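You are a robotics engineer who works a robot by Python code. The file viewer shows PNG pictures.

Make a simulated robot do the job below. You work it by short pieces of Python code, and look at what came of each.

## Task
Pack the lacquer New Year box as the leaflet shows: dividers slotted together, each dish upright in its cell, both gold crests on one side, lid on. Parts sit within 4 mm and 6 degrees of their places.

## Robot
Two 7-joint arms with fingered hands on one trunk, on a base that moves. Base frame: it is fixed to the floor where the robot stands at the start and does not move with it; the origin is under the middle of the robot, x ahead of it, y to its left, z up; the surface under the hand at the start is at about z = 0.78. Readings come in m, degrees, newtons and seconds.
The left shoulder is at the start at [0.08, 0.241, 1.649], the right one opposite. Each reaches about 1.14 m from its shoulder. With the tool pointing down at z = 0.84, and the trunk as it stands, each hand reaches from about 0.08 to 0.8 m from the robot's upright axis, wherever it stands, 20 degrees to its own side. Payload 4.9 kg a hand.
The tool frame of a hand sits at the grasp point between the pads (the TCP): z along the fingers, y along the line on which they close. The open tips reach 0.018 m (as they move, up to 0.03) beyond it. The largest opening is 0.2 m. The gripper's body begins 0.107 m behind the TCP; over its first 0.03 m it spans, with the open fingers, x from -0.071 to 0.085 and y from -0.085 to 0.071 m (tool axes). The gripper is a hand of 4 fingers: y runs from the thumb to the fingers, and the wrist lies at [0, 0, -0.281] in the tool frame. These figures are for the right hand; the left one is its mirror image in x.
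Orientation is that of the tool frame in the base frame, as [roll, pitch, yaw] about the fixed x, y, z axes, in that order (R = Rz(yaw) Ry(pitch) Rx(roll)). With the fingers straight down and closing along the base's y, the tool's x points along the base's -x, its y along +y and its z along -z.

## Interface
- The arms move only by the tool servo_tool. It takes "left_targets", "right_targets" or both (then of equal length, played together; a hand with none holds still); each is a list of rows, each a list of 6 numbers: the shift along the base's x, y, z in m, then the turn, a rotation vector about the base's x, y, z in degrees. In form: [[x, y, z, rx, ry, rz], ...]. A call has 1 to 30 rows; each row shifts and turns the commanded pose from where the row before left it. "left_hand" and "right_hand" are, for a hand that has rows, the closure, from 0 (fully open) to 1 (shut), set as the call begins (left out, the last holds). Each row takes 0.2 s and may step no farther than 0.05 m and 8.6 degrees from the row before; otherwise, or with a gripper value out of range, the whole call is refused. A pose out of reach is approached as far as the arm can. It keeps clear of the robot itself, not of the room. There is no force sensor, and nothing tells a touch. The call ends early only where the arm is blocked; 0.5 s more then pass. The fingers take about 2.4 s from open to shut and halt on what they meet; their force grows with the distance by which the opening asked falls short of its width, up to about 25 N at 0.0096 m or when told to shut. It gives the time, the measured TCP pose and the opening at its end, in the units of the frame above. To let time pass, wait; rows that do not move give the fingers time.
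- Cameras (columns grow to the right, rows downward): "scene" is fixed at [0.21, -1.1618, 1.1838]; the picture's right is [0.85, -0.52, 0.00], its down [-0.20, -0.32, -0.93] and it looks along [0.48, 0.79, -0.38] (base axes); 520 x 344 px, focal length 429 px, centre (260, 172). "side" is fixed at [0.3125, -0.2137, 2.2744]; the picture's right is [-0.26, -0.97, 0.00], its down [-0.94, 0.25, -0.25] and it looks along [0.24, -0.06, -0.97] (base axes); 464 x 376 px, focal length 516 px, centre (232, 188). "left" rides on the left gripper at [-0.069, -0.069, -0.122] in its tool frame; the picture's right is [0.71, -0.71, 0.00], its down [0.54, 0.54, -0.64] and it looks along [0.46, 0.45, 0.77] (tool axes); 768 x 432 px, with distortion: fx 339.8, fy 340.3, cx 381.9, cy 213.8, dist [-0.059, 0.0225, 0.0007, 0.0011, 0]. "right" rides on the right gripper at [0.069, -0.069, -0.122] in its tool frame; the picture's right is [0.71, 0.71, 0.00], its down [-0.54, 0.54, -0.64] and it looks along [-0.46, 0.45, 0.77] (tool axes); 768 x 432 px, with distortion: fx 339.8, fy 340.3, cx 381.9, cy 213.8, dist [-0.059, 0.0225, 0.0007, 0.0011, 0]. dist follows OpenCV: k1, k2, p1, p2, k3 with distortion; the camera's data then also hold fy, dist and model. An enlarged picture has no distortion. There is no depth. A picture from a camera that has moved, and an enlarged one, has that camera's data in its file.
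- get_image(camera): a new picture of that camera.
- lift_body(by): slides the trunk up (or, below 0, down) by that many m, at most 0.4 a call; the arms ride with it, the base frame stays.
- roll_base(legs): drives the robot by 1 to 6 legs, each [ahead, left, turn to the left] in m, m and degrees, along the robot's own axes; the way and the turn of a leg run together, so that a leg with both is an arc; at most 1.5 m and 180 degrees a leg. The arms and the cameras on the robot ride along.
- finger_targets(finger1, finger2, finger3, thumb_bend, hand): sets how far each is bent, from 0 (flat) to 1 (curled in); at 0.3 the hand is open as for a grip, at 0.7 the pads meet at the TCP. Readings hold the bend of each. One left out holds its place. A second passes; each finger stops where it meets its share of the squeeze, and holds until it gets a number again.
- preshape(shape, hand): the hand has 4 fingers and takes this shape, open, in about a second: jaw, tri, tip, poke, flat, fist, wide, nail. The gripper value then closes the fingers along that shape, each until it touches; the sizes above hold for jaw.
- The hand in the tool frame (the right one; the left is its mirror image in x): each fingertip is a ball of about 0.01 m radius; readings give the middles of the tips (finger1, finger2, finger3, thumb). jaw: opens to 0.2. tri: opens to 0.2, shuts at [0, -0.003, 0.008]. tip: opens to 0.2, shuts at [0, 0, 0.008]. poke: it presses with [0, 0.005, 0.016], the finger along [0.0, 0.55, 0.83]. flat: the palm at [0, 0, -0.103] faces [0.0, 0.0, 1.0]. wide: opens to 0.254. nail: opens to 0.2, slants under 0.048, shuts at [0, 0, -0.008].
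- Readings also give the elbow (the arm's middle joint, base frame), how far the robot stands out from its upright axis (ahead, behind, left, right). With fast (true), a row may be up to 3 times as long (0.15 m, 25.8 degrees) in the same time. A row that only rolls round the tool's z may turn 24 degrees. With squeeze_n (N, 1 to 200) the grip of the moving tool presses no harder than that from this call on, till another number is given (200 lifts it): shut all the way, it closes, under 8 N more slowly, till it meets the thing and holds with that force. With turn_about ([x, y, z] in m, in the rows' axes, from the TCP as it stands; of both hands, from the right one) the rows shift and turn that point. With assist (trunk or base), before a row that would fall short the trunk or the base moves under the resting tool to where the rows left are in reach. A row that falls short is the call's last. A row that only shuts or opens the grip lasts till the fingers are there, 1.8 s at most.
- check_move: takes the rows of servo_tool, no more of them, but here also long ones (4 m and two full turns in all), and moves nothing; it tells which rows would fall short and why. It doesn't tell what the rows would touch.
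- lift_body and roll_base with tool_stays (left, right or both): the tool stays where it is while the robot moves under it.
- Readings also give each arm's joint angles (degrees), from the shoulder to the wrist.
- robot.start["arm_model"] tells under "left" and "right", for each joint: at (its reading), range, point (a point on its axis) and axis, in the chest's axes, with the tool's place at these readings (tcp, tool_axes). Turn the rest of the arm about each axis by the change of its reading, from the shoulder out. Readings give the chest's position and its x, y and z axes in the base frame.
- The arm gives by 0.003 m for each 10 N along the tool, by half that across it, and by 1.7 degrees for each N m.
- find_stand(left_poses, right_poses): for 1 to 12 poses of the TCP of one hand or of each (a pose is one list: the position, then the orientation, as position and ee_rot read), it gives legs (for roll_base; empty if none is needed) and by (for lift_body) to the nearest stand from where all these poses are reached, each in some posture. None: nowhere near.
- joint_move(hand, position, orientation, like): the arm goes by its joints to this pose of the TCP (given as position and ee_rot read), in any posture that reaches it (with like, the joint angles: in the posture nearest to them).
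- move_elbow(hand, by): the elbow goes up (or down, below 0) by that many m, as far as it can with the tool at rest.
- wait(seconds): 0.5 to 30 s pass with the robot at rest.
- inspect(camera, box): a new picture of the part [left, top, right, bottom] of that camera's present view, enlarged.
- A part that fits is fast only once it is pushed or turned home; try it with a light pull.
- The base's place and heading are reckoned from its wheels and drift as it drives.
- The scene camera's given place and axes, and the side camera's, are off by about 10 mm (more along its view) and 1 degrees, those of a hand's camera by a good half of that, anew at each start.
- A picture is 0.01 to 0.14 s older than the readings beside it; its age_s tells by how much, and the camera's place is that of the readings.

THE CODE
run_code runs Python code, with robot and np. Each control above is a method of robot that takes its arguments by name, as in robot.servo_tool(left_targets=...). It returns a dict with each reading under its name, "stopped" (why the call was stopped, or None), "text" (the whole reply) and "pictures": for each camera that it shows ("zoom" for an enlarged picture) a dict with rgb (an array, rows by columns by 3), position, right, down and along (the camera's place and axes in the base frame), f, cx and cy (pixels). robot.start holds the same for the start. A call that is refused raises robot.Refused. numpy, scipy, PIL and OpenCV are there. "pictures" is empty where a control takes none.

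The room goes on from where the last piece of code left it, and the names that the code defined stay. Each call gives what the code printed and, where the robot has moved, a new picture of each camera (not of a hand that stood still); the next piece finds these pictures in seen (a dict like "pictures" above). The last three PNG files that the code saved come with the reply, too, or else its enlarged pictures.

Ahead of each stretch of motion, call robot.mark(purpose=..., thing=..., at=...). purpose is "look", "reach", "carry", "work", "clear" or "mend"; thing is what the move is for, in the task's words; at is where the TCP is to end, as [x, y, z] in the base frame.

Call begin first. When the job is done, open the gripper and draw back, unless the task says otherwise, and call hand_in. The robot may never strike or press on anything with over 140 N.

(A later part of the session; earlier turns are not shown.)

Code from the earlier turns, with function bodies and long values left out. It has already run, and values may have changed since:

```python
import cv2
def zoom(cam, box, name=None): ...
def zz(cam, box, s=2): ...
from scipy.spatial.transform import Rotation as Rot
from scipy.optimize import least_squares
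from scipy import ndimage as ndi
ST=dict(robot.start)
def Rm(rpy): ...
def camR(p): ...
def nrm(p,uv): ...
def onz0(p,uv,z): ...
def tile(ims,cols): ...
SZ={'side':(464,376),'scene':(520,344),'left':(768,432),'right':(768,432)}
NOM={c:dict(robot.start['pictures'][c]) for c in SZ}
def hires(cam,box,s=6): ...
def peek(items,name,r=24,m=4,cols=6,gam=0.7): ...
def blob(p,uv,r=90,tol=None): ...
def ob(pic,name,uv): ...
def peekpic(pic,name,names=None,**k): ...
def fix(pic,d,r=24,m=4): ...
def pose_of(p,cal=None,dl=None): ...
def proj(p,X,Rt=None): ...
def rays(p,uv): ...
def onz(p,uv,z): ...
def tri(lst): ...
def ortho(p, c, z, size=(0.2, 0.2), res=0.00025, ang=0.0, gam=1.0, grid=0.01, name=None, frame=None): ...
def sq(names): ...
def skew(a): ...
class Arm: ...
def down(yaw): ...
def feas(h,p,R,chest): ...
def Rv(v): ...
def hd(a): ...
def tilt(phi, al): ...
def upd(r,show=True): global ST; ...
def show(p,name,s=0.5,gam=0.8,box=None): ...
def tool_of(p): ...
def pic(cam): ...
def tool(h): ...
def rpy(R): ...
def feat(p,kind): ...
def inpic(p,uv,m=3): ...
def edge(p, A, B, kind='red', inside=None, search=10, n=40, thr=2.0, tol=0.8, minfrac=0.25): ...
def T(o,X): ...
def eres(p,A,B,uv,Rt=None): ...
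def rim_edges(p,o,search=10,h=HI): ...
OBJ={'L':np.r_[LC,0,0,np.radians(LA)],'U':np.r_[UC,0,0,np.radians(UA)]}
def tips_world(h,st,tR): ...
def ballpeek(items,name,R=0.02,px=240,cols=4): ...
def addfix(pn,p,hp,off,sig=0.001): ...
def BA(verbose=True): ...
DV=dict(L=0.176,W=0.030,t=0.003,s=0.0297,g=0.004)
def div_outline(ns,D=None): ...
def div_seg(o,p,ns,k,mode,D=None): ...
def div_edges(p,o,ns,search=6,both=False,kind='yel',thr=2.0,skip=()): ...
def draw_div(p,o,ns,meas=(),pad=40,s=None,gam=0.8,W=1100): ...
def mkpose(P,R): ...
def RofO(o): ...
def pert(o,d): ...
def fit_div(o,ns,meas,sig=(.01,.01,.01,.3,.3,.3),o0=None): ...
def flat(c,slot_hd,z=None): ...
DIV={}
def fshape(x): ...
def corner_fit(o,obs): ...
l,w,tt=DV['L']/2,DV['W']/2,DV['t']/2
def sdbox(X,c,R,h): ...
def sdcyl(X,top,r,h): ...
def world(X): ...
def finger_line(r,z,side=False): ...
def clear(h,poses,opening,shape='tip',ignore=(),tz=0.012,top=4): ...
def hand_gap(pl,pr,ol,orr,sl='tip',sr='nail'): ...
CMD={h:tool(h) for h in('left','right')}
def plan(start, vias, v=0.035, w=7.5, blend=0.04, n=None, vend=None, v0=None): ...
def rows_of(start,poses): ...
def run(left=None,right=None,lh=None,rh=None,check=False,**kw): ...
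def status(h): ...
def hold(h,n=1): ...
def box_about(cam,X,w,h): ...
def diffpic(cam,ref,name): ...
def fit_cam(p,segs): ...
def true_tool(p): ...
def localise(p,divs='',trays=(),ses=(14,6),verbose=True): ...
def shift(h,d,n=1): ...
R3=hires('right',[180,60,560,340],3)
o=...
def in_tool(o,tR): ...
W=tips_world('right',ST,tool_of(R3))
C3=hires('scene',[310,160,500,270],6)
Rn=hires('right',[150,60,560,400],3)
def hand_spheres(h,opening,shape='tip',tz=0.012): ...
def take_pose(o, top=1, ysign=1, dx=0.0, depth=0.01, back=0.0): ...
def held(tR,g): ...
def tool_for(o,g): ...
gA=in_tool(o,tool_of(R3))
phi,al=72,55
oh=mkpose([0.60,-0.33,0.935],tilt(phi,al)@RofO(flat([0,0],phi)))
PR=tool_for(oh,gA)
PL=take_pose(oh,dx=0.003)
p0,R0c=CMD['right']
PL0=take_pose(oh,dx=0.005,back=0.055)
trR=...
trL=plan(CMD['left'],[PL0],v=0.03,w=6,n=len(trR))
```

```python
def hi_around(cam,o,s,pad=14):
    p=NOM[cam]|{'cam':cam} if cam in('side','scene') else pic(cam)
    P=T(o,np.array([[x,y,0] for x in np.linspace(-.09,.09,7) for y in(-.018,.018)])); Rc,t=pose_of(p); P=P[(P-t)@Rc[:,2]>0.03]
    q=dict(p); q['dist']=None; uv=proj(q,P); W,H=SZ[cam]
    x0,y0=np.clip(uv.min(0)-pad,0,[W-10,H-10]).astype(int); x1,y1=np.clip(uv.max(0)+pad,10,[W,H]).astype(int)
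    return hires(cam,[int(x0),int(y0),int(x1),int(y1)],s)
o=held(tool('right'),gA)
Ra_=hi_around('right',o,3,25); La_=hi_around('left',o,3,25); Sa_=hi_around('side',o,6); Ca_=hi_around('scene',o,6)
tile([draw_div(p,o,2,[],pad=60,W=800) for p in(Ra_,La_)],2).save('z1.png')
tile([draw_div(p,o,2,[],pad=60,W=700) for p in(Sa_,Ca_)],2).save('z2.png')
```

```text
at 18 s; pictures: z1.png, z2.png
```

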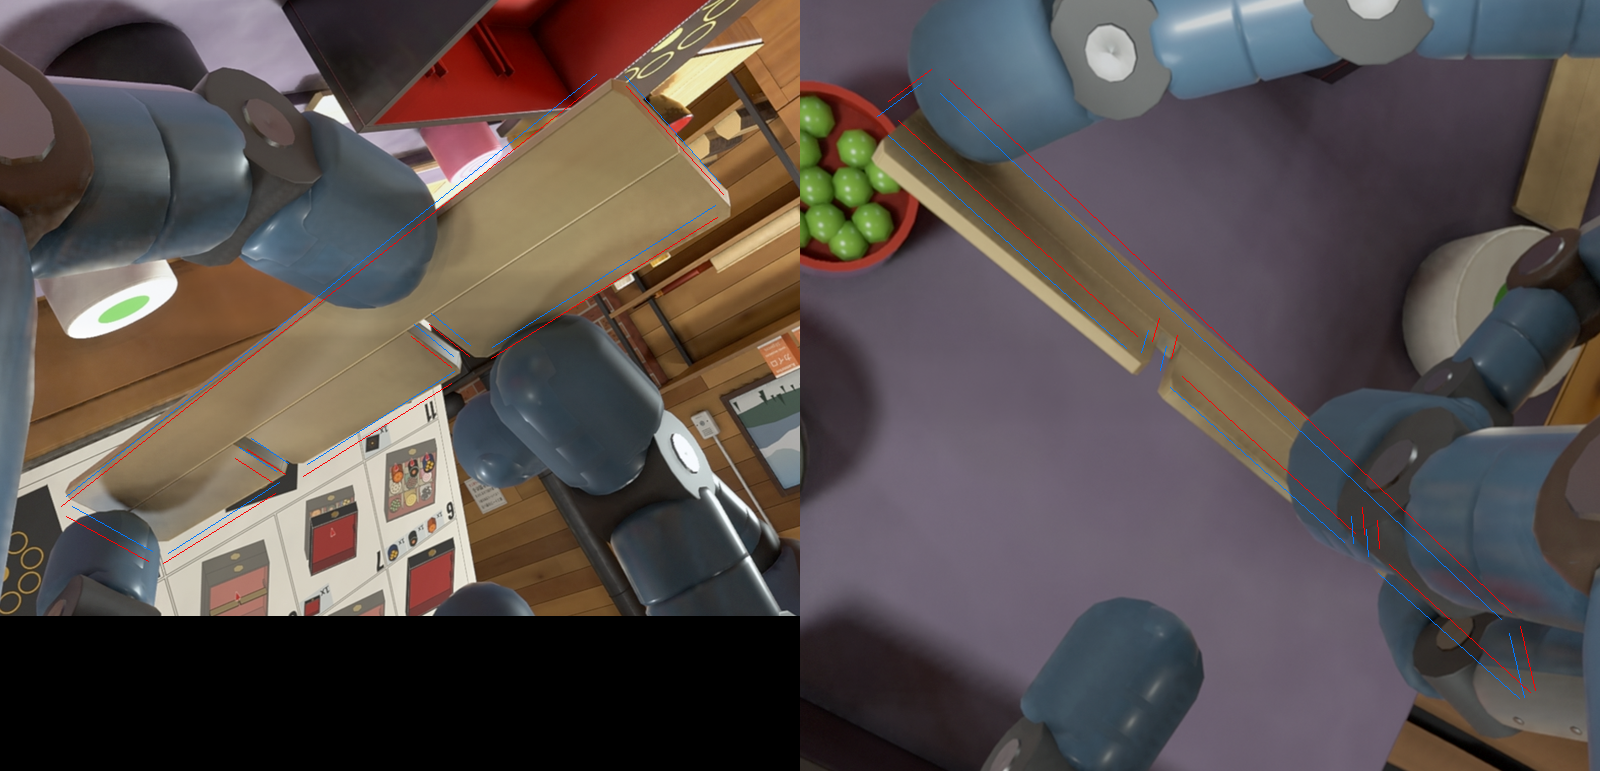

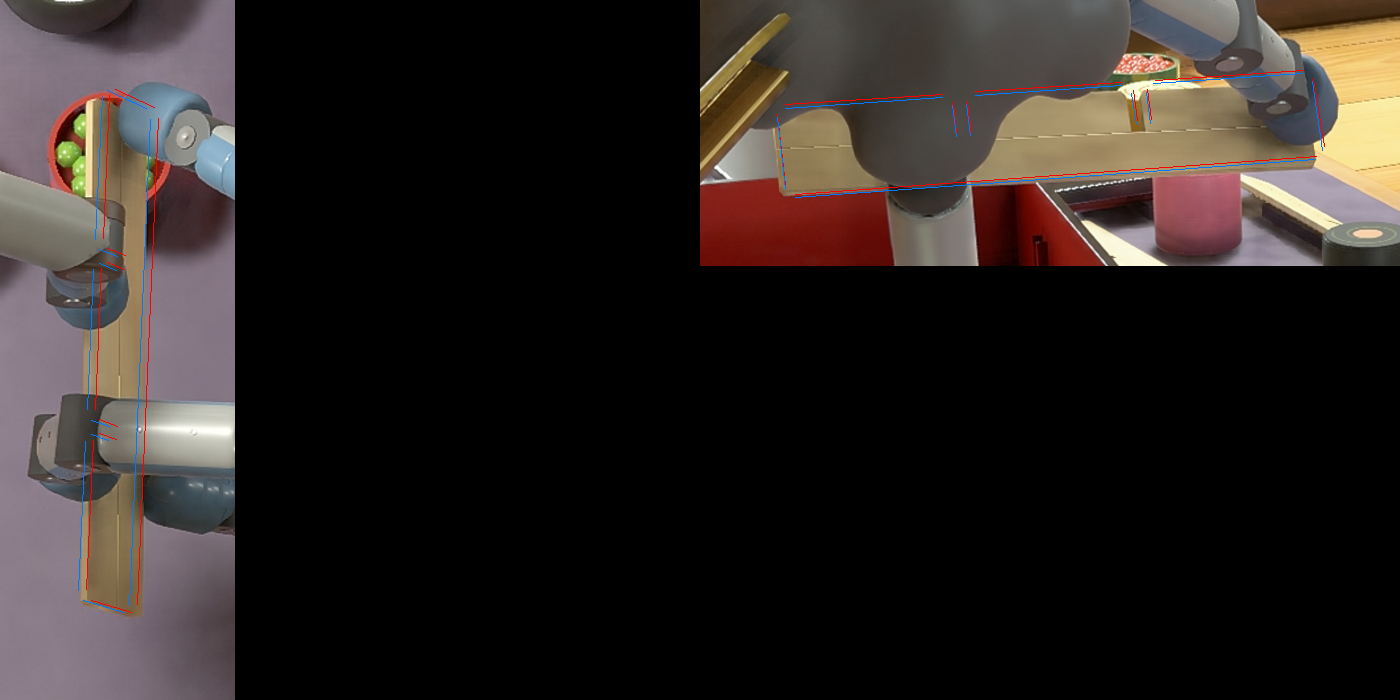

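```python
def crop_of(p,o,pad=40,W=1100):
    P=np.array([[x,y,0] for x in(-.09,.09) for y in(-.016,.016)]); uv=proj(p,T(o,P)); H_,W_=p['rgb'].shape[:2]
    x0,y0=np.maximum(uv.min(0)-pad,0).astype(int); x1,y1=np.minimum(uv.max(0)+pad,[W_,H_]).astype(int)
    s=min(3,W/max(x1-x0,y1-y0)); return lambda u,v:np.array([u/s+x0,v/s+y0])
def occluded(p,X,SPH):
    if SPH is None or not len(SPH): return np.zeros(len(X),bool)
    t=pose_of(p)[1]; d=X-t; L=np.linalg.norm(d,axis=1); d=d/L[:,None]; c=SPH[:,:3]-t
    keep=np.linalg.norm(c,axis=1)>SPH[:,3]+0.004; c=c[keep]; rad=SPH[keep,3]
    a=d@c.T; q=(c*c).sum(1)[None]-a*a
    return ((q<(rad+0.0005)**2)&(a>0)&(a<L[:,None]+0.004)).any(1)
def robot_spheres(shapes=None):
    out=[]
    for h in('left','right'):
        t,R=tool(h); sh=ST[h+'_shape']; op=ST[h+'_opening']
        if sh in('tip','nail') and ST[h+'_bend'][0]>0.1: sh+='in'
        S,_=hand_spheres(h,op,sh if sh[:3] in('tip','nai') else 'jaw',0.008); out.append(np.c_[S[:,:3]@R.T+t,S[:,3]])
    return np.vstack(out)
def div_lines(o,p,ns):
    # visible model lines: (A,B,weight)
    c=(pose_of(p)[1]-o[:3])@RofO(o); sg=np.sign(c[2]); out=[]
    for k,(a,b,n) in enumerate(div_outline(ns)):
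        vis=(c[:2]-np.array(a))@np.array(n)>0; slot=k>=len(div_outline(ns))-2*ns
        if not vis: out.append((k,sg,1.))
        else:
            out.append((k,sg,0.5))
            if not slot: out.append((k,-sg,1.))
    return out
def gradimg(p,sig):
    k='_g%.1f'%sig
    if k not in p:
        a=cv2.GaussianBlur(np.sqrt(p['rgb'].astype(np.float32))*16,(0,0),sig); gx=cv2.Sobel(a,cv2.CV_32F,1,0,ksize=3)/8; gy=cv2.Sobel(a,cv2.CV_32F,0,1,ksize=3)/8
        p[k]=np.dstack([(gx*gx).sum(2),(gx*gy).sum(2),(gy*gy).sum(2)])*sig**2
    return p[k]
from scipy.optimize import minimize
def score_fit(o,ns,pics,SPH=None,sigs=(6,3,1.5),sig_prior=(.005,.005,.005,.1,.1,.1),verbose=True):
    o0=o.copy(); sc=np.array([.001]*3+[.04,.012,.012]); x=np.zeros(6)
    for sg in sigs:
        oo=pert(o0,x*sc); data=[]
        for p in pics:
            Xs=[];Ds=[];Ws=[]
            for k,mode,wt in div_lines(oo,p,ns):
                A,B=div_seg(oo,p,ns,k,mode); L=np.linalg.norm(B-A); n=max(8,int(L/0.002)); X=A+(B-A)*np.linspace(0,1,n)[:,None]
                Xw=T(oo,X); ok=~occluded(p,Xw,SPH)&inpic(p,proj(p,Xw),8)&((Xw-pose_of(p)[1])@pose_of(p)[0][:,2]>0.02)
                Xs.append(X[ok]);Ds.append(np.tile((B-A)/L,(ok.sum(),1)));Ws.append(np.full(ok.sum(),wt))
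            X=np.vstack(Xs)
            if len(X)==0: continue
            D=np.vstack(Ds); d=proj(p,T(oo,X+D*0.001))-proj(p,T(oo,X)); d/=np.linalg.norm(d,axis=1)[:,None]
            data.append((p,pose_of(p),X,np.c_[d[:,1]**2,-2*d[:,0]*d[:,1],d[:,0]**2],np.concatenate(Ws),gradimg(p,sg*p.get('blur',1.))))
        def f(x):
            oo=pert(o0,x*sc); s=0
            for p,Rt,X,N,Wt,G in data:
                uv=proj(p,T(oo,X),Rt)-0.5; g=np.stack([ndi.map_coordinates(G[...,i],[uv[:,1],uv[:,0]],order=1) for i in range(3)],1)
                gn=np.sqrt(np.maximum((g*N).sum(1),0)); ga=np.sqrt(np.maximum(g[:,0]+g[:,2]-gn**2,0)); v=np.maximum(gn-ga,0)
                s+=(Wt*v/(v+12)).sum()*p.get('wt',1.)
            return -s+0.5*((x*sc/np.array(sig_prior))**2).sum()
        r=minimize(f,x,method='Powell',options=dict(xtol=0.01,ftol=1e-5,direc=np.eye(6)*0.15*sg)); 
        r2=minimize(f,x,method='Nelder-Mead',options=dict(initial_simplex=np.vstack([x,x+np.eye(6)*0.3*sg]),xatol=0.01,fatol=0.01,maxfev=900))
        x=(r2 if r2.fun<r.fun+1 else r).x
        if verbose: print(sg,round(r.fun,1),round(r2.fun,1),(x*sc)[:3]*1000,np.degrees((x*sc)[3:]))
    return pert(o0,x*sc)
s_,g_=DV['s'],DV['g']/2
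fR,fL,fS,fC=crop_of(Ra_,o,60,800),crop_of(La_,o,60,800),crop_of(Sa_,o,60,700),crop_of(Ca_,o,60,700)
o1,res=corner_fit(o,[(Ra_,[-l,0,tt],fR(680,147)),(Ra_,[-s_-g_,0,tt],fR(428,318)),(Ra_,[s_-g_,0,tt],fR(243,437)),(Ra_,[l,-w,tt],fR(63,490)),(La_,[l,w,-tt],fL(72,158)),(Sa_,[-l,w,tt],fS(87,603)),(Sa_,[-l,-w,tt],fS(142,617)),(Sa_,[l,w,tt],fS(93,98)),(Ca_,[s_,0,tt],fC(437,131)),(Ca_,[-l,-w,tt],fC(83,192))]); print(res.round(1))
SPH=robot_spheres()
for p in(Sa_,Ca_): p['blur']=0.6
oW=score_fit(o1,2,[Sa_,Ca_],SPH,(3,1.5)); oR=score_fit(o1,2,[Ra_],SPH); oL=score_fit(o1,2,[La_],SPH)
for n,oo in(('fixed',oW),('R',oR),('L',oL)): print(n,oo[:3],np.degrees(oo[3:]),*in_tool(oo,tool_of(Ra_)))
tile([draw_div(Ra_,oR,2,[],pad=60,W=800),draw_div(La_,oL,2,[],pad=60,W=800)],2).save('z1.png')
tile([draw_div(p,oW,2,[],pad=60,W=700) for p in(Sa_,Ca_)],2).save('z2.png')
```

```text
[ 5.8 -1.2 -2.7 -2.6  3.3 -3.9 -0.1  2.3 -6.2 -3.4  5.1  0.   4.3  0.5  3.7 -2.4  2.2 -0.9 -1.4  0.2]
3 -170.4 -170.0 [ 0.107  -0.2301 -2.0714] [-0.993  -0.1197 -0.0963]
1.5 -149.7 -149.8 [-0.1297  0.1348 -1.8139] [-1.1842 -0.0439 -0.2038]
6 -108.4 -108.6 [ 2.3858  0.7286 -1.6781] [-0.9044 -0.8705 -0.5549]
3 -109.7 -109.8 [ 2.1089  0.7066 -1.2758] [ 0.5841 -1.0079 -0.8678]
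1.5 -107.2 -107.2 [ 1.7947  0.8394 -0.9268] [-1.0628 -0.7448 -0.5774]
6 -63.6 -63.6 [-0.5551 -0.6756 -0.8299] [-1.2406 -0.1625  0.0681]
3 -63.9 -63.9 [-0.7111 -0.3296 -0.5934] [-1.0711 -0.2519  0.2129]
1.5 -60.0 -60.0 [-0.7619  0.0153 -0.4267] [-1.0091 -0.2946  0.2496]
fixed [ 0.5988 -0.3277  0.9355] [ 51.1666  -5.2743 -16.054 ] [-0.0402 -0.0009  0.0068] [[-0.9908  0.0016 -0.1351]
 [ 0.0024  1.     -0.0052]
 [ 0.1351 -0.0055 -0.9908]]
R [ 0.6006 -0.3285  0.9365] [ 51.2201  -5.7683 -16.7184] [-0.0422 -0.0002  0.0062] [[-0.9924 -0.0052 -0.123 ]
 [-0.0044  1.     -0.0073]
 [ 0.1231 -0.0067 -0.9924]]
L [ 0.5979 -0.3286  0.9363] [ 51.2763  -5.7365 -15.7439] [-0.0397 -0.0011  0.0054] [[-0.9914  0.009  -0.1307]
 [ 0.0102  0.9999 -0.0083]
 [ 0.1306 -0.0095 -0.9914]]
at 18 s; pictures: z1.png, z2.png
```

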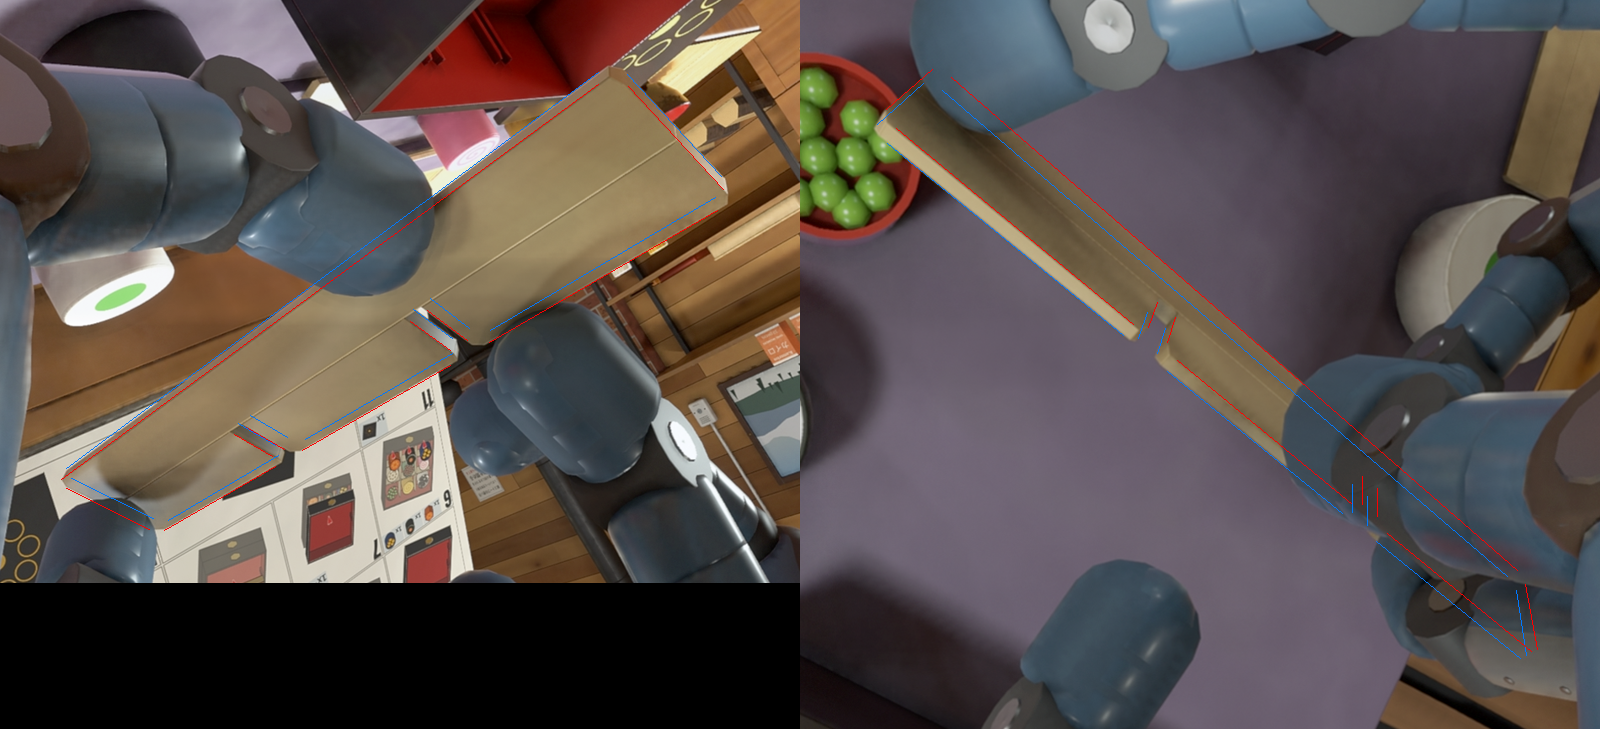

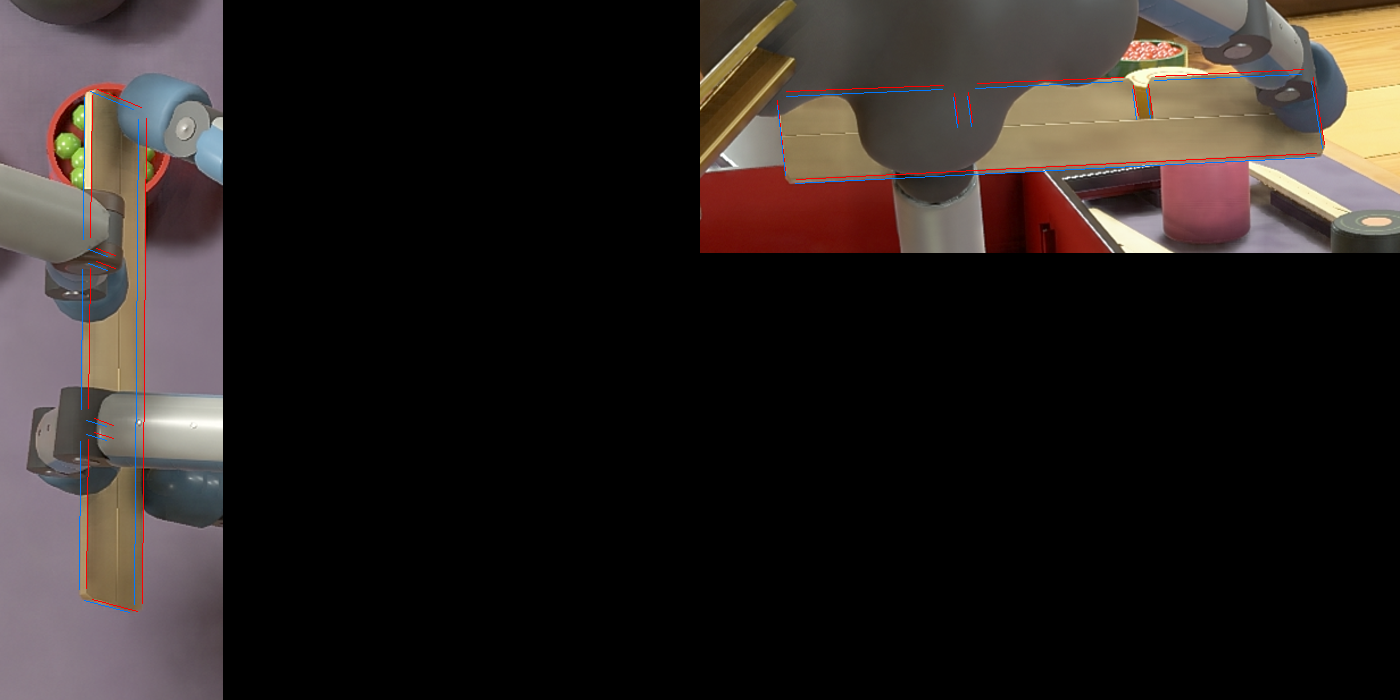

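```python
def to_cmd(h,target,meas):
    # command that brings the tool from its measured pose to target (same frame as meas)
    p,R=CMD[h]; dR=target[1]@meas[1].T
    return p+(target[0]-meas[0]),dR@R
mL=tool_of(La_)
PL=take_pose(oL,dx=0.004,depth=0.009); PLb=take_pose(oL,dx=0.004,depth=0.009,back=0.028)
print(hand_gap(PL,tool_of(Ra_),0.031,0.025,'tip','nailin'),hand_gap(PLb,tool_of(Ra_),0.031,0.025,'tip','nailin'))
tr=plan(CMD['left'],[to_cmd('left',PLb,mL),to_cmd('left',PL,mL)],v=0.02,w=4,blend=0.012,vend=0.001)
robot.mark(purpose='reach',thing='first divider',at=PL[0].tolist())
r=run(left=tr)
La_=hi_around('left',oL,3,25); SPH=robot_spheres()
oL2=score_fit(oL,2,[La_],SPH); print(in_tool(oL2,tool_of(La_)))
draw_div(La_,oL2,2,[],pad=90,W=900).save('z1.png')
```

```text
(np.float64(6.8), 'f0', 'f0') (np.float64(21.2), 'f3', 'f1')
left t=19.4 [ 0.6029 -0.3214  0.946 ] err mm [-1.8 -0.1 -0. ] deg [-0.15  0.   -0.17] open 0.0307 q [-23.9, 11.3, -5.1, 88.2, 39.0, -90.8, 106.6] chest z 1.5693
   tips [[-0.1448, 0.0001, -0.0128], [-0.0005, 0.0243, 0.0088], [0.1448, 0.0001, -0.0124], [0.0004, -0.0257, 0.0077]] [0.0, 0.64, 0.0, 0.64]
6 -73.1 -73.2 [-0.2989  0.3904 -0.0623] [ 0.5833 -0.2896  0.2991]
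3 -71.4 -71.4 [-0.3421  0.3651  0.0214] [ 0.6058 -0.2441  0.4379]
1.5 -63.1 -63.1 [-0.4113  0.3455  0.0627] [ 0.5573 -0.2279  0.5078]
(array([ 0.0029, -0.0004,  0.0125]), array([[-0.9999,  0.0134, -0.0012],
       [ 0.0011, -0.0103, -0.9999],
       [-0.0134, -0.9999,  0.0103]]))
at 19 s; pictures: scene, left, side, z1.png
```

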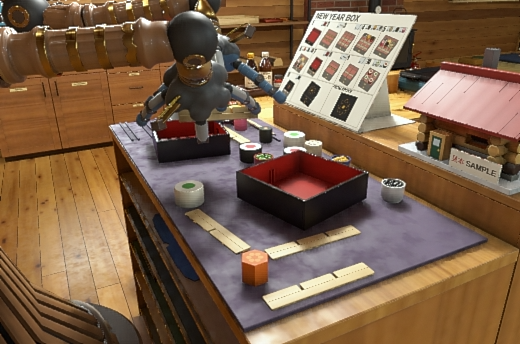

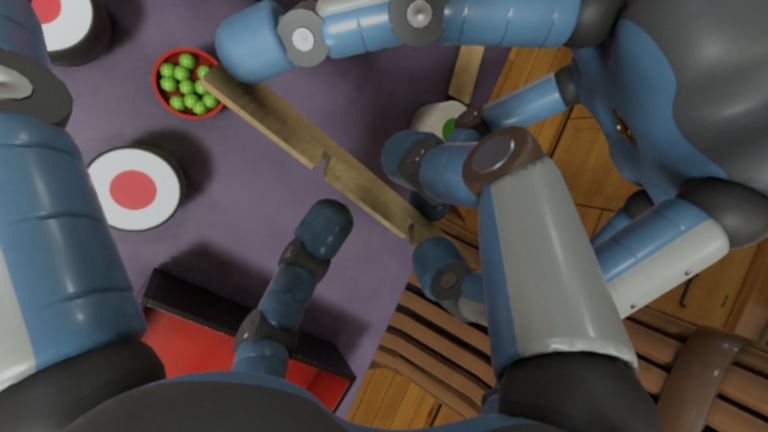

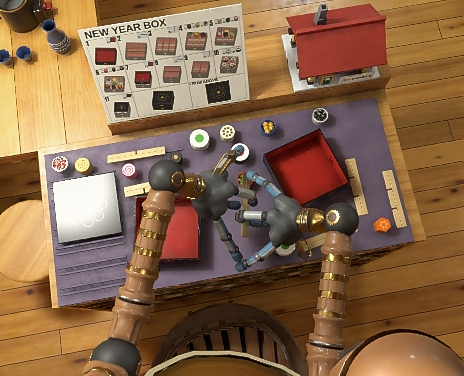

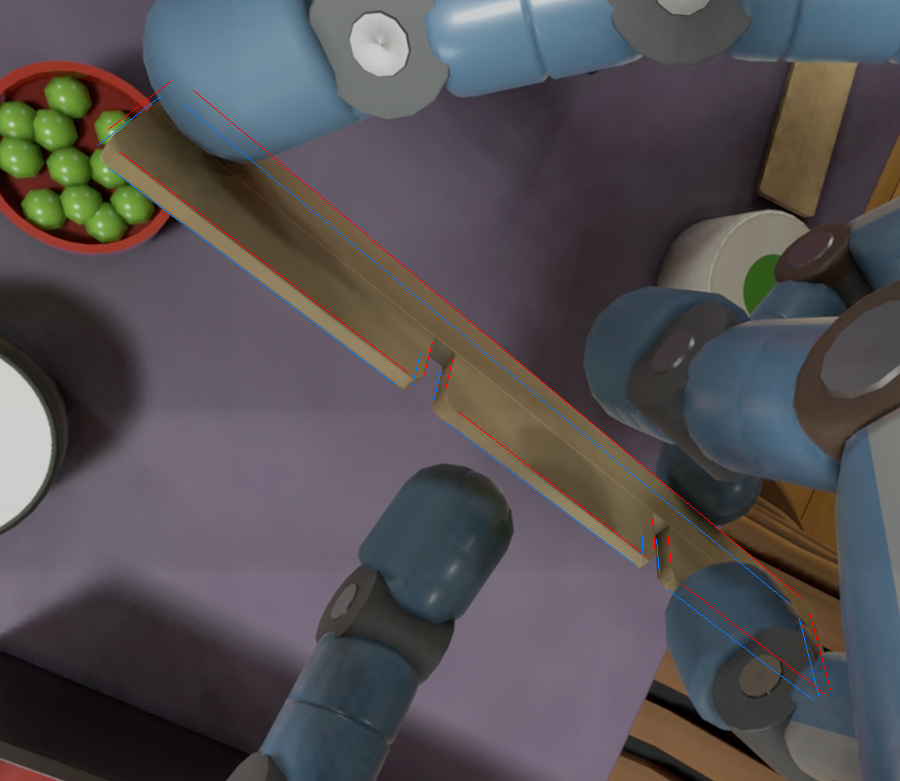

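```python
r=run(left=hold('left'),lh=1.0,squeeze_n=200)
Lb_=hi_around('left',oL2,3,25); SPH=robot_spheres()
oL3=score_fit(oL2,2,[Lb_],SPH); print(in_tool(oL3,tool_of(Lb_)))
draw_div(Lb_,oL3,2,[],pad=90,W=900).save('z1.png')
print(ST['right_fingertips'],ST['right_opening'])
```

```text
left t=21.3 [ 0.6027 -0.3215  0.9457] err mm [-1.9 -0.2 -0.4] deg [-0.14  0.01 -0.16] open 0.0005 q [-24.0, 11.3, -5.1, 88.2, 39.0, -90.8, 106.6] chest z 1.5693
   tips [[-0.1314, 0.0002, -0.0035], [-0.0004, 0.0094, 0.008], [0.1318, 0.0004, -0.0027], [-0.0002, -0.0083, 0.0068]] [0.15, 0.7, 0.15, 0.7]
6 -51.5 -49.5 [-0.8766 -1.7022 -1.1941] [-0.7945  0.5519 -0.2795]
3 -52.3 -52.3 [-0.8558 -0.9842 -0.9638] [-0.8066  0.275  -0.1259]
1.5 -47.3 -47.3 [-0.8023 -0.614  -0.6737] [-0.7226  0.3992 -0.1285]
(array([0.0036, 0.0001, 0.0128]), array([[-0.9999,  0.0113, -0.0079],
       [ 0.0079,  0.0024, -1.    ],
       [-0.0113, -0.9999, -0.0025]]))
[[0.1209, -0.0008, 0.0037], [0.0005, 0.0208, -0.0079], [-0.121, -0.0005, 0.0042], [-0.0003, -0.021, -0.0078]] 0.0246
at 21 s; pictures: scene, left, side, z1.png
```

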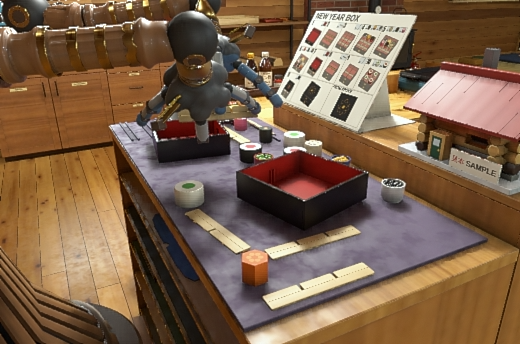

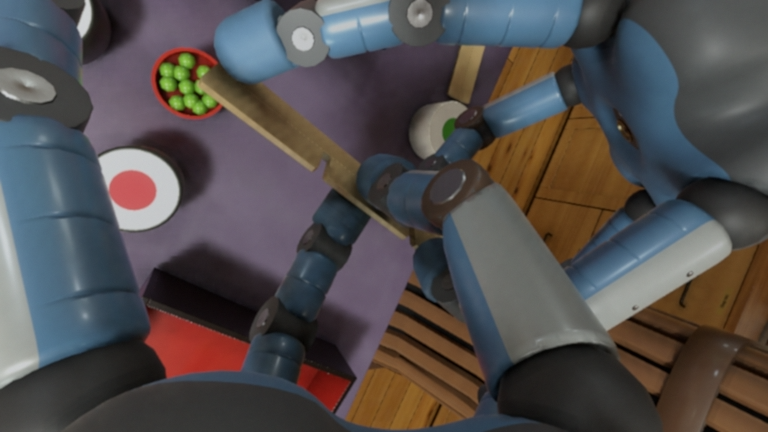

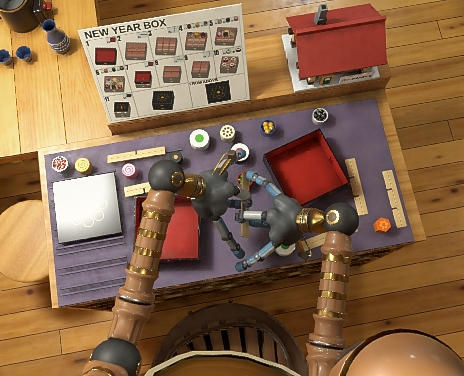

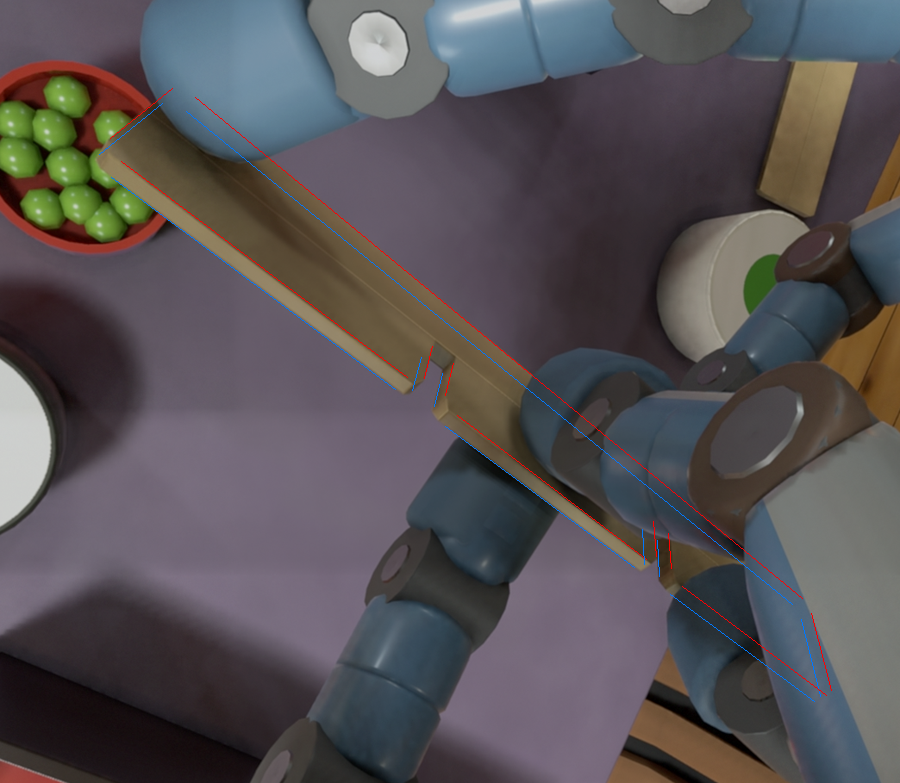

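```python
r=upd(robot.finger_targets(finger1=0.0,finger3=0.0,hand='left'))
print(r['text'])
```

```text
time: 22.2
left_position: [0.6039, -0.3225, 0.9445]
left_ee_rot: [-141.3, -1.7, 163.4]
left_opening: 0.1256
left_shape: fingers
left_bend: [0.06, 0.7, 0.0, 0.7]
left_fingertips: [[-0.1401, 0.0002, -0.0104], [-0.0004, 0.0094, 0.008], [0.1404, 0.0006, -0.0099], [-0.0002, -0.0083, 0.0068]]
left_joint angles: [-23.9, 11.3, -5.1, 88.2, 39.0, -90.8, 106.6]
left_elbow: [0.2928, 0.0421, 1.1373]
right_position: [0.5595, -0.3152, 0.9386]
right_ee_rot: [129.0, 2.7, 157.8]
right_opening: 0.0246
right_shape: nail
right_bend: [0.23, 0.71, 0.22, 0.6]
right_fingertips: [[0.1209, -0.0008, 0.0037], [0.0005, 0.0208, -0.0079], [-0.121, -0.0005, 0.0042], [-0.0003, -0.021, -0.0078]]
right_joint angles: [21.6, -18.0, 2.5, 111.5, 51.8, -91.8, -90.6]
right_elbow: [0.0878, -0.3432, 1.1293]
trunk travel left (down, up): [-0.587, 0.253]
robot x, y, heading: [0.101, -0.1392, 0.2]
stands out: [0.653, 0.3, 0.343, 0.442]
chest position: [0.1035, -0.1422, 1.5693]
chest axes: [[1.0, 0.0, -0.0023], [0.0, 1.0, 0.0009], [0.0023, -0.0009, 1.0]]
at 22 s; pictures: scene, left, side
```

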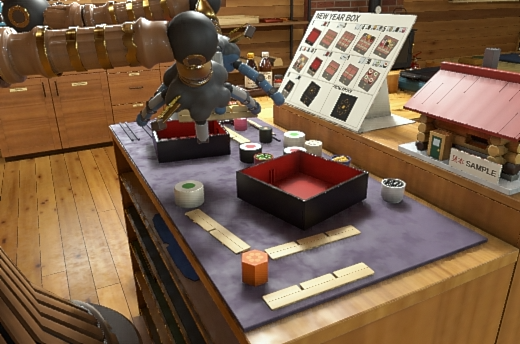

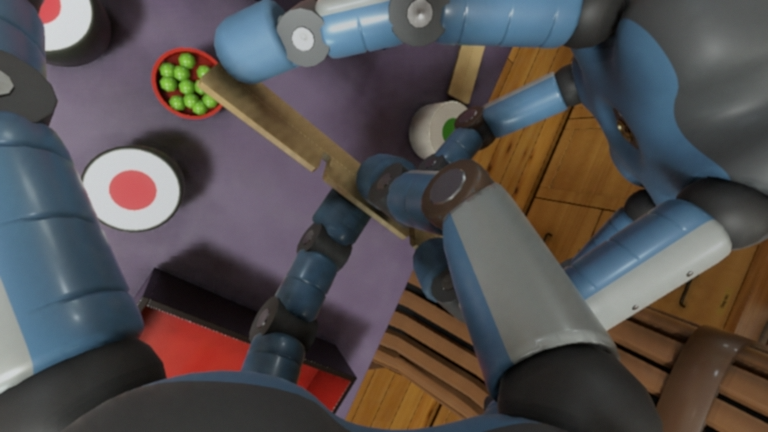

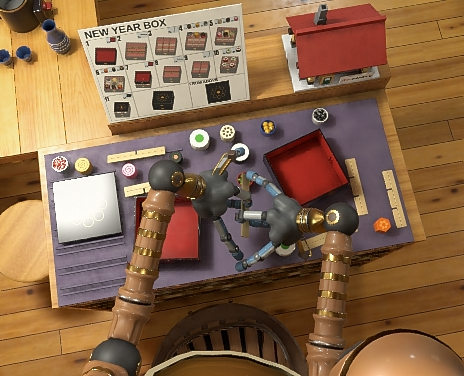

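```python
gL=in_tool(oL3,tool_of(Lb_))
def slot_pose(tray,axis,off,up,bottom,flip=False):
    # divider standing in tray frame; axis 'x' or 'y'; bottom = height of its lower edge over the rim
    o=OBJ[tray]; R=RofO(o); x=R[:,0] if axis=='x' else R[:,1]; n=R[:,1] if axis=='x' else R[:,0]
    if flip: x=-x
    y=np.array([0,0,1. if up else -1.]); return mkpose(o[:3]+n*off+[0,0,bottom+w],np.c_[x,y,np.cross(x,y)])
tgt=slot_pose('L','x',0.02933,True,0.008); PLs=tool_for(tgt,gL); print(PLs[0],rpy(PLs[1]))
pb=T(DIV['b'],[-0.042,0,0])[0]; yb=np.degrees(np.arctan2(RofO(DIV['b'])[1,1],RofO(DIV['b'])[0,1]))
robot.mark(purpose='clear',thing='first divider',at=(CMD['right'][0]-0.05*CMD['right'][1][:,2]).tolist())
r=run(right=hold('right'),rh=0.79)
p0,R0c=CMD['right']
trR=plan(CMD['right'],[(p0-0.06*R0c[:,2],R0c),(np.r_[pb[:2],0.93],down(yb)),(np.r_[pb[:2],0.865],down(yb))],v=0.04,w=7,blend=0.04)
trL=hold('left',3)+plan(CMD['left'],[(PLs[0]+[0,0,0.045],PLs[1]),PLs],v=0.03,w=6,blend=0.04,n=len(trR)-3)
print(len(trR),len(trL),clear('right',trR,0.042,'nail'),clear('left',trL,0.003,'tip'),[hand_gap(a,b,0.003,0.042,'tip','nail') for a,b in list(zip(trL,trR))[:6]])
```

```text
[ 0.6251 -0.0758  0.8815] [179.8631  -0.6488 165.5762]
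right t=23.7 [ 0.5597 -0.3167  0.9388] err mm [0.1 0.3 3. ] deg [ 0.02  0.22 -0.2 ] open 0.0416 q [21.7, -18.0, 2.5, 111.5, 51.8, -91.8, -90.5] chest z 1.5693
   tips [[0.1452, 0.0005, -0.0133], [0.0004, 0.0299, -0.0079], [-0.1444, -0.0009, -0.0127], [0.0004, -0.0298, -0.0073]] [0.0, 0.67, 0.0, 0.57]
14 15 [('U', np.float64(29.7), 'f1', 13), ('carrot', np.float64(58.4), 'f0', 13), ('mat', np.float64(74.5), 'f1', 13), ('G1', np.float64(75.7), 'f3', 0)] [('L', np.float64(40.1), 'f1', 14), ('mat', np.float64(70.0), 'f3', 14), ('kelp', np.float64(77.5), 'f2', 14), ('pink', np.float64(87.8), 'f2', 14)] [(np.float64(22.1), 'f3', 'f1'), (np.float64(23.3), 'f3', 'f1'), (np.float64(32.4), 'f3', 'f1'), (np.float64(55.5), 'f3', 'f1'), (np.float64(100.6), 'f3', 'f1'), (np.float64(153.6), 'f3', 'f1')]
at 24 s; pictures: scene, right, side
```

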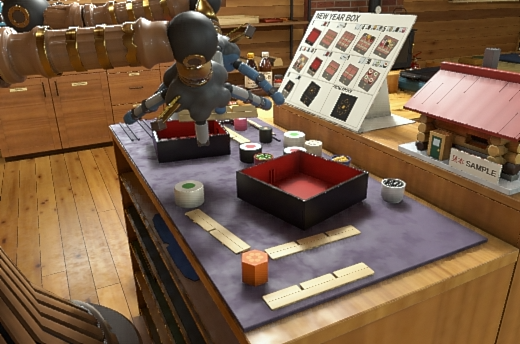

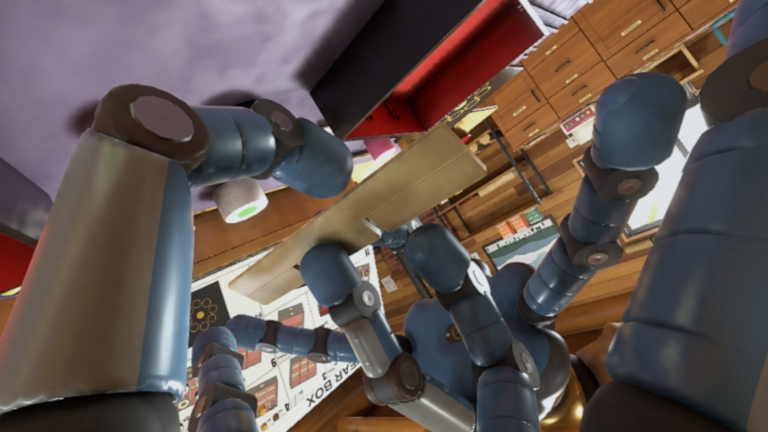

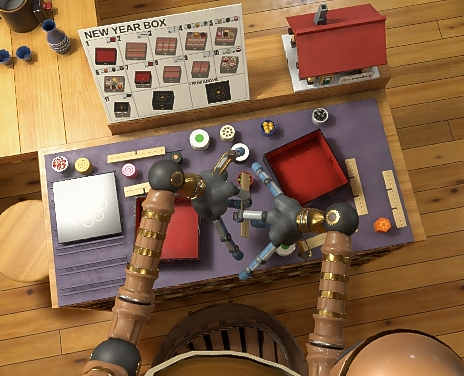

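```python
robot.mark(purpose='carry',thing='first divider',at=PLs[0].tolist())
r=run(left=trL,right=trR)
def look_insert(h,g,ns,tray,s=3):
    o=held(tool(h),g)
    P=hires(h,[110,0,640,380],s); Sx=hi_around('side',o,6,22); Cx=hi_around('scene',o,6,30)
    for p in(Sx,Cx): p['blur']=0.6
    return o,P,Sx,Cx
o,La_,Sa_,Ca_=look_insert('left',gL,2,'L')
show(La_,'z1.png',0.75,0.6)
tile([draw_div(p,o,2,[],pad=120,W=750) for p in(Sa_,Ca_)],2).save('z2.png')
```

```text
left t=27.2 [ 0.6232 -0.0758  0.8818] err mm [-1.9 -0.   0.3] deg [ 0.2   0.04 -0.21] open 0.1257 q [-16.4, 3.1, -5.7, 97.9, 0.1, -101.6, 97.4] chest z 1.5693
   tips [[-0.1401, 0.0002, -0.0104], [-0.0004, 0.0094, 0.008], [0.1404, 0.0006, -0.0099], [-0.0002, -0.0083, 0.0068]] [0.05, 0.7, 0.0, 0.7]
right t=27.2 [ 0.5549 -0.669   0.8659] err mm [-0.1  0.7  0.9] deg [ 0.26 -0.12  0.01] open 0.0416 q [20.1, 2.0, 18.4, 97.3, -0.3, -99.1, -123.2] chest z 1.5693
   tips [[0.146, 0.0012, -0.0133], [0.0004, 0.0299, -0.0079], [-0.1452, 0.0006, -0.0119], [0.0004, -0.0298, -0.0073]] [0.0, 0.67, 0.0, 0.57]
at 27 s; pictures: scene, right, left, side, z1.png, z2.png
```

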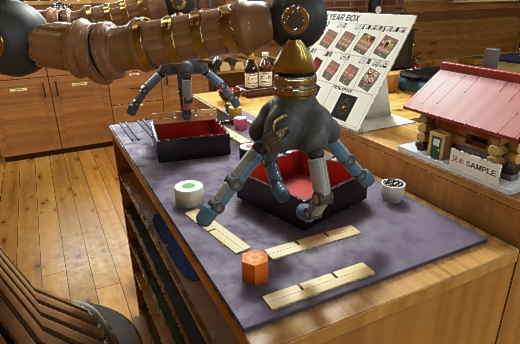

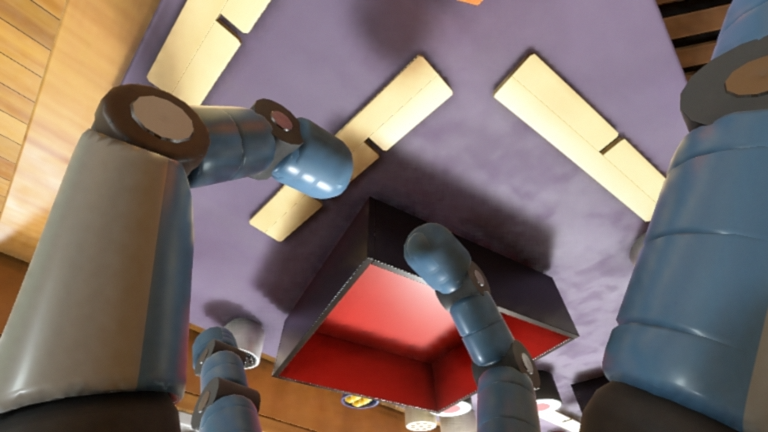

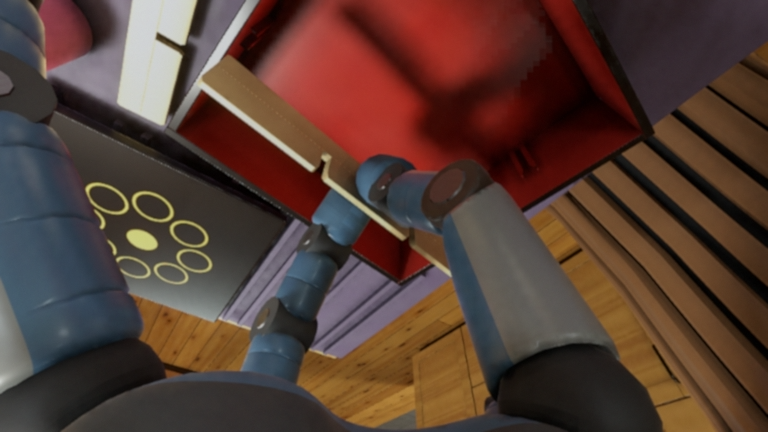

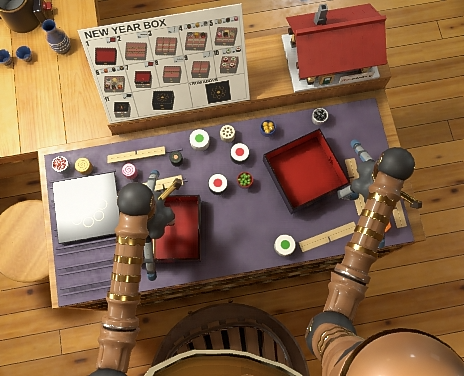

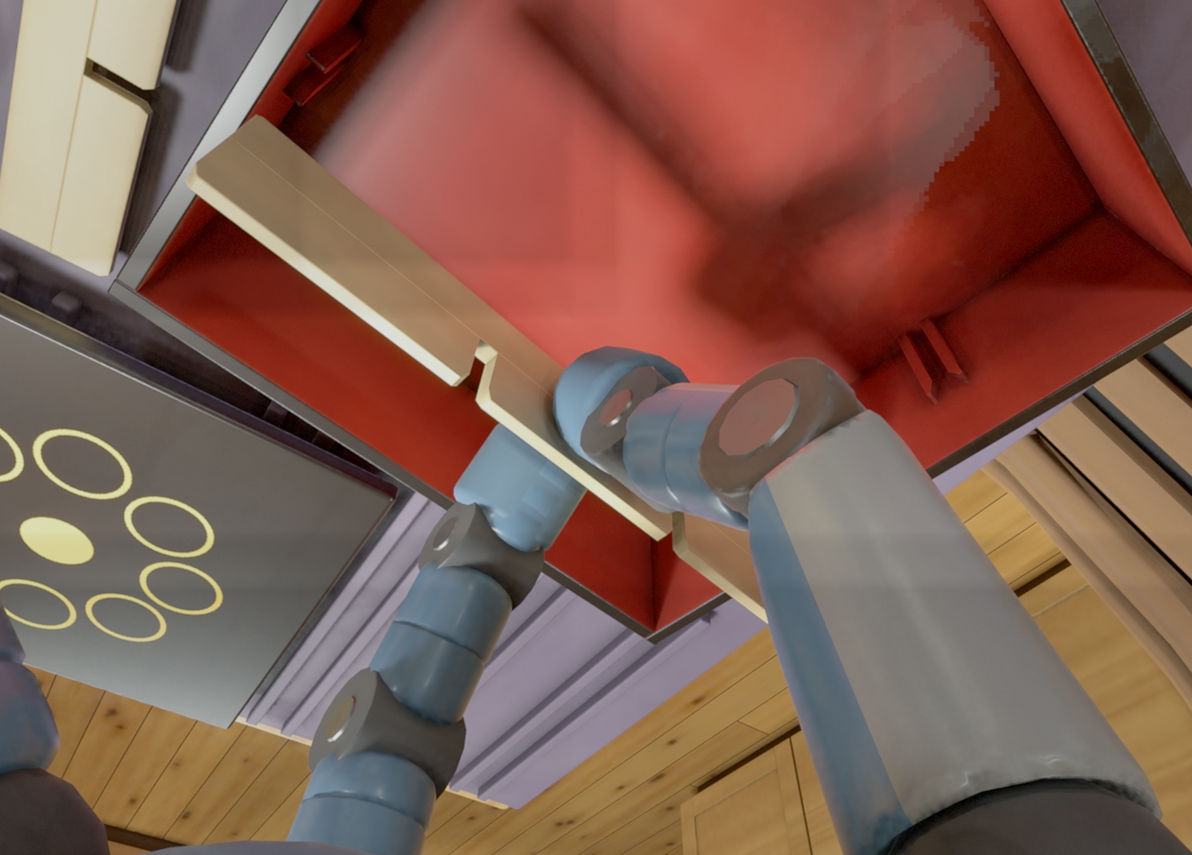

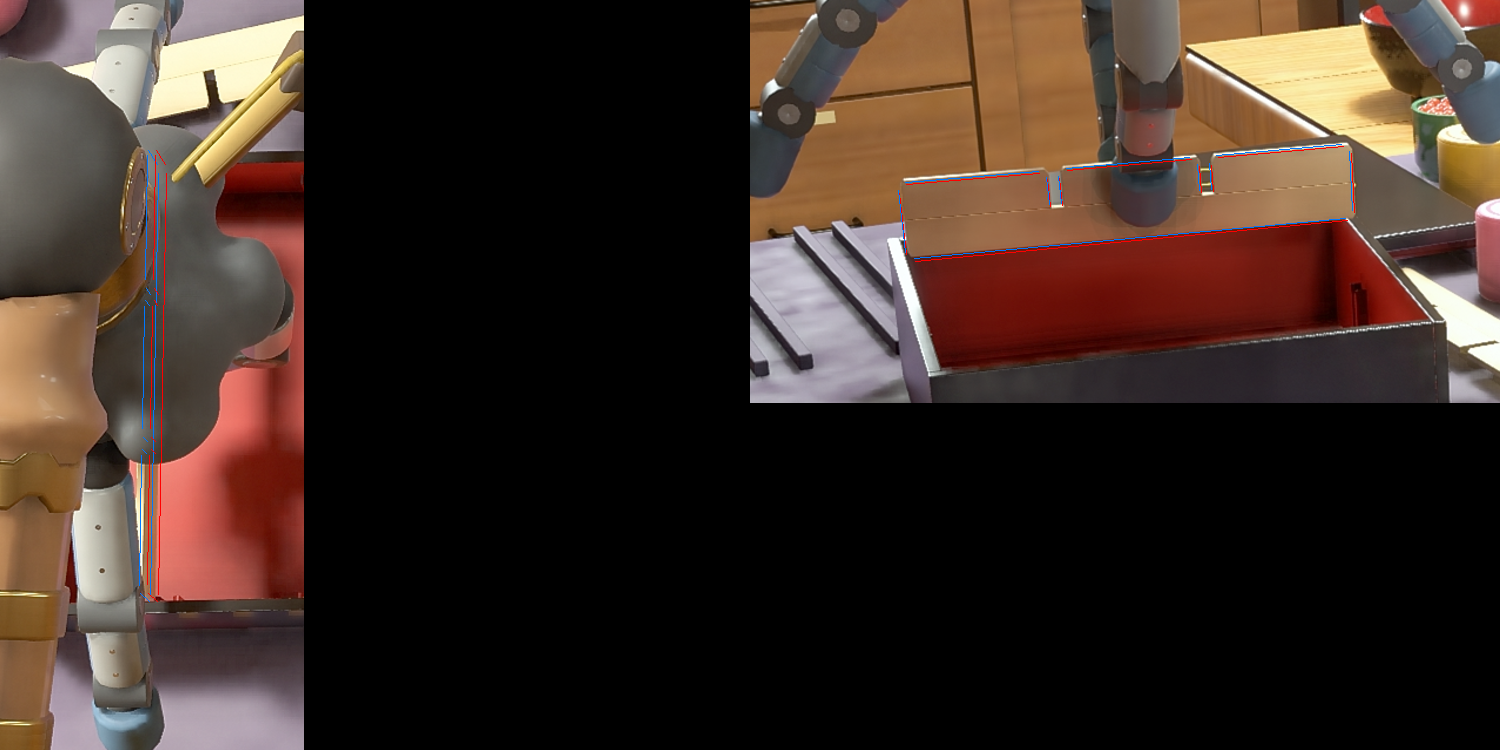

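```python
def fit_tray(name,pics,ses=(8,4),free_z=False,store=True):
    o=OBJ[name].copy()
    for se in ses:
        E=[(p,A,B,uv) for p in pics for A,B,uv in rim_edges(p,o,se,0.088)]
        def f(d):
            oo=o+np.r_[d[0],d[1],d[2],0,0,d[3]]
            return np.concatenate([eres(p,T(oo,A)[0],T(oo,B)[0],uv) for p,A,B,uv in E]+[d/np.array([.02,.02,.01 if free_z else .0001,.2])])
        s=least_squares(f,np.zeros(4),x_scale=[.001,.001,.001,.01],loss='soft_l1'); o=o+np.r_[s.x[:3],0,0,s.x[3]]
    print('tray',name,'moved mm',((o[:3]-OBJ[name][:3])*1000).round(2),'deg',np.degrees(o[5]-OBJ[name][5]).round(2),'n',len(E),'res',np.abs(s.fun[:-4]).mean().round(2),np.abs(s.fun[:-4]).max().round(1))
    if store: OBJ[name]=o
    return o
def tray_pics(name):
    c=OBJ[name][:3]
    return hires('side',box_about('side',c,90,90),6),hires('scene',box_about('scene',c,110,56),6)
def rel(o,tray):
    R=RofO(OBJ[tray]); return R.T@(o[:3]-OBJ[tray][:3]),R.T@RofO(o)
def err_to(o,tgt,tray):
    R=RofO(OBJ[tray]); return (R.T@(o[:3]-tgt[:3])*1000).round(2),(R.T@np.degrees(Rot.from_matrix(RofO(o)@RofO(tgt).T).as_rotvec())).round(2)
St,Ct=tray_pics('L'); fit_tray('L',[St,Ct],store=False)
tl=localise(La_,trays=['L'],ses=(20,8,4)); print((tl[0]-CMD['left'][0])*1000,np.degrees(Rot.from_matrix(tl[1]@CMD['left'][1].T).as_rotvec()))
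SPH=robot_spheres(); o=held(tl,gL)
oA=score_fit(o,2,[La_],SPH,verbose=False); oB=score_fit(o,2,[Sa_,Ca_],SPH,(3,1.5),verbose=False); oC=score_fit(o,2,[La_,Sa_,Ca_],SPH,(3,1.5),verbose=False)
for oo in(o,oA,oB,oC): print(err_to(oo,tgt,'L'))
draw_div(La_,oC,2,[],pad=60,W=1000).save('z1.png')
tile([draw_div(p,oC,2,[],pad=40,W=1000) for p in(Sa_,Ca_)],2).save('z2.png')
```

```text
tray L moved mm [-0.02 -0.14 -0.02] deg -0.05 n 6 res 0.26 0.8
dl [ 0.7  1.4 -0.2] [0.04 0.01 0.06] n 4 res 0.16 0.4
[-1.3266  1.4156  0.0851] [ 0.2392  0.0468 -0.1534]
(array([-1.65,  1.11,  0.09]), array([ 0.22,  0.1 , -0.15]))
(array([-0.98,  0.21,  1.79]), array([-0.03, -0.61, -0.78]))
(array([-1.12,  2.99,  0.46]), array([-8.13,  0.51,  0.08]))
(array([-1.4 ,  0.66,  1.02]), array([-0.35,  0.17, -0.39]))
at 27 s; pictures: z1.png, z2.png
```

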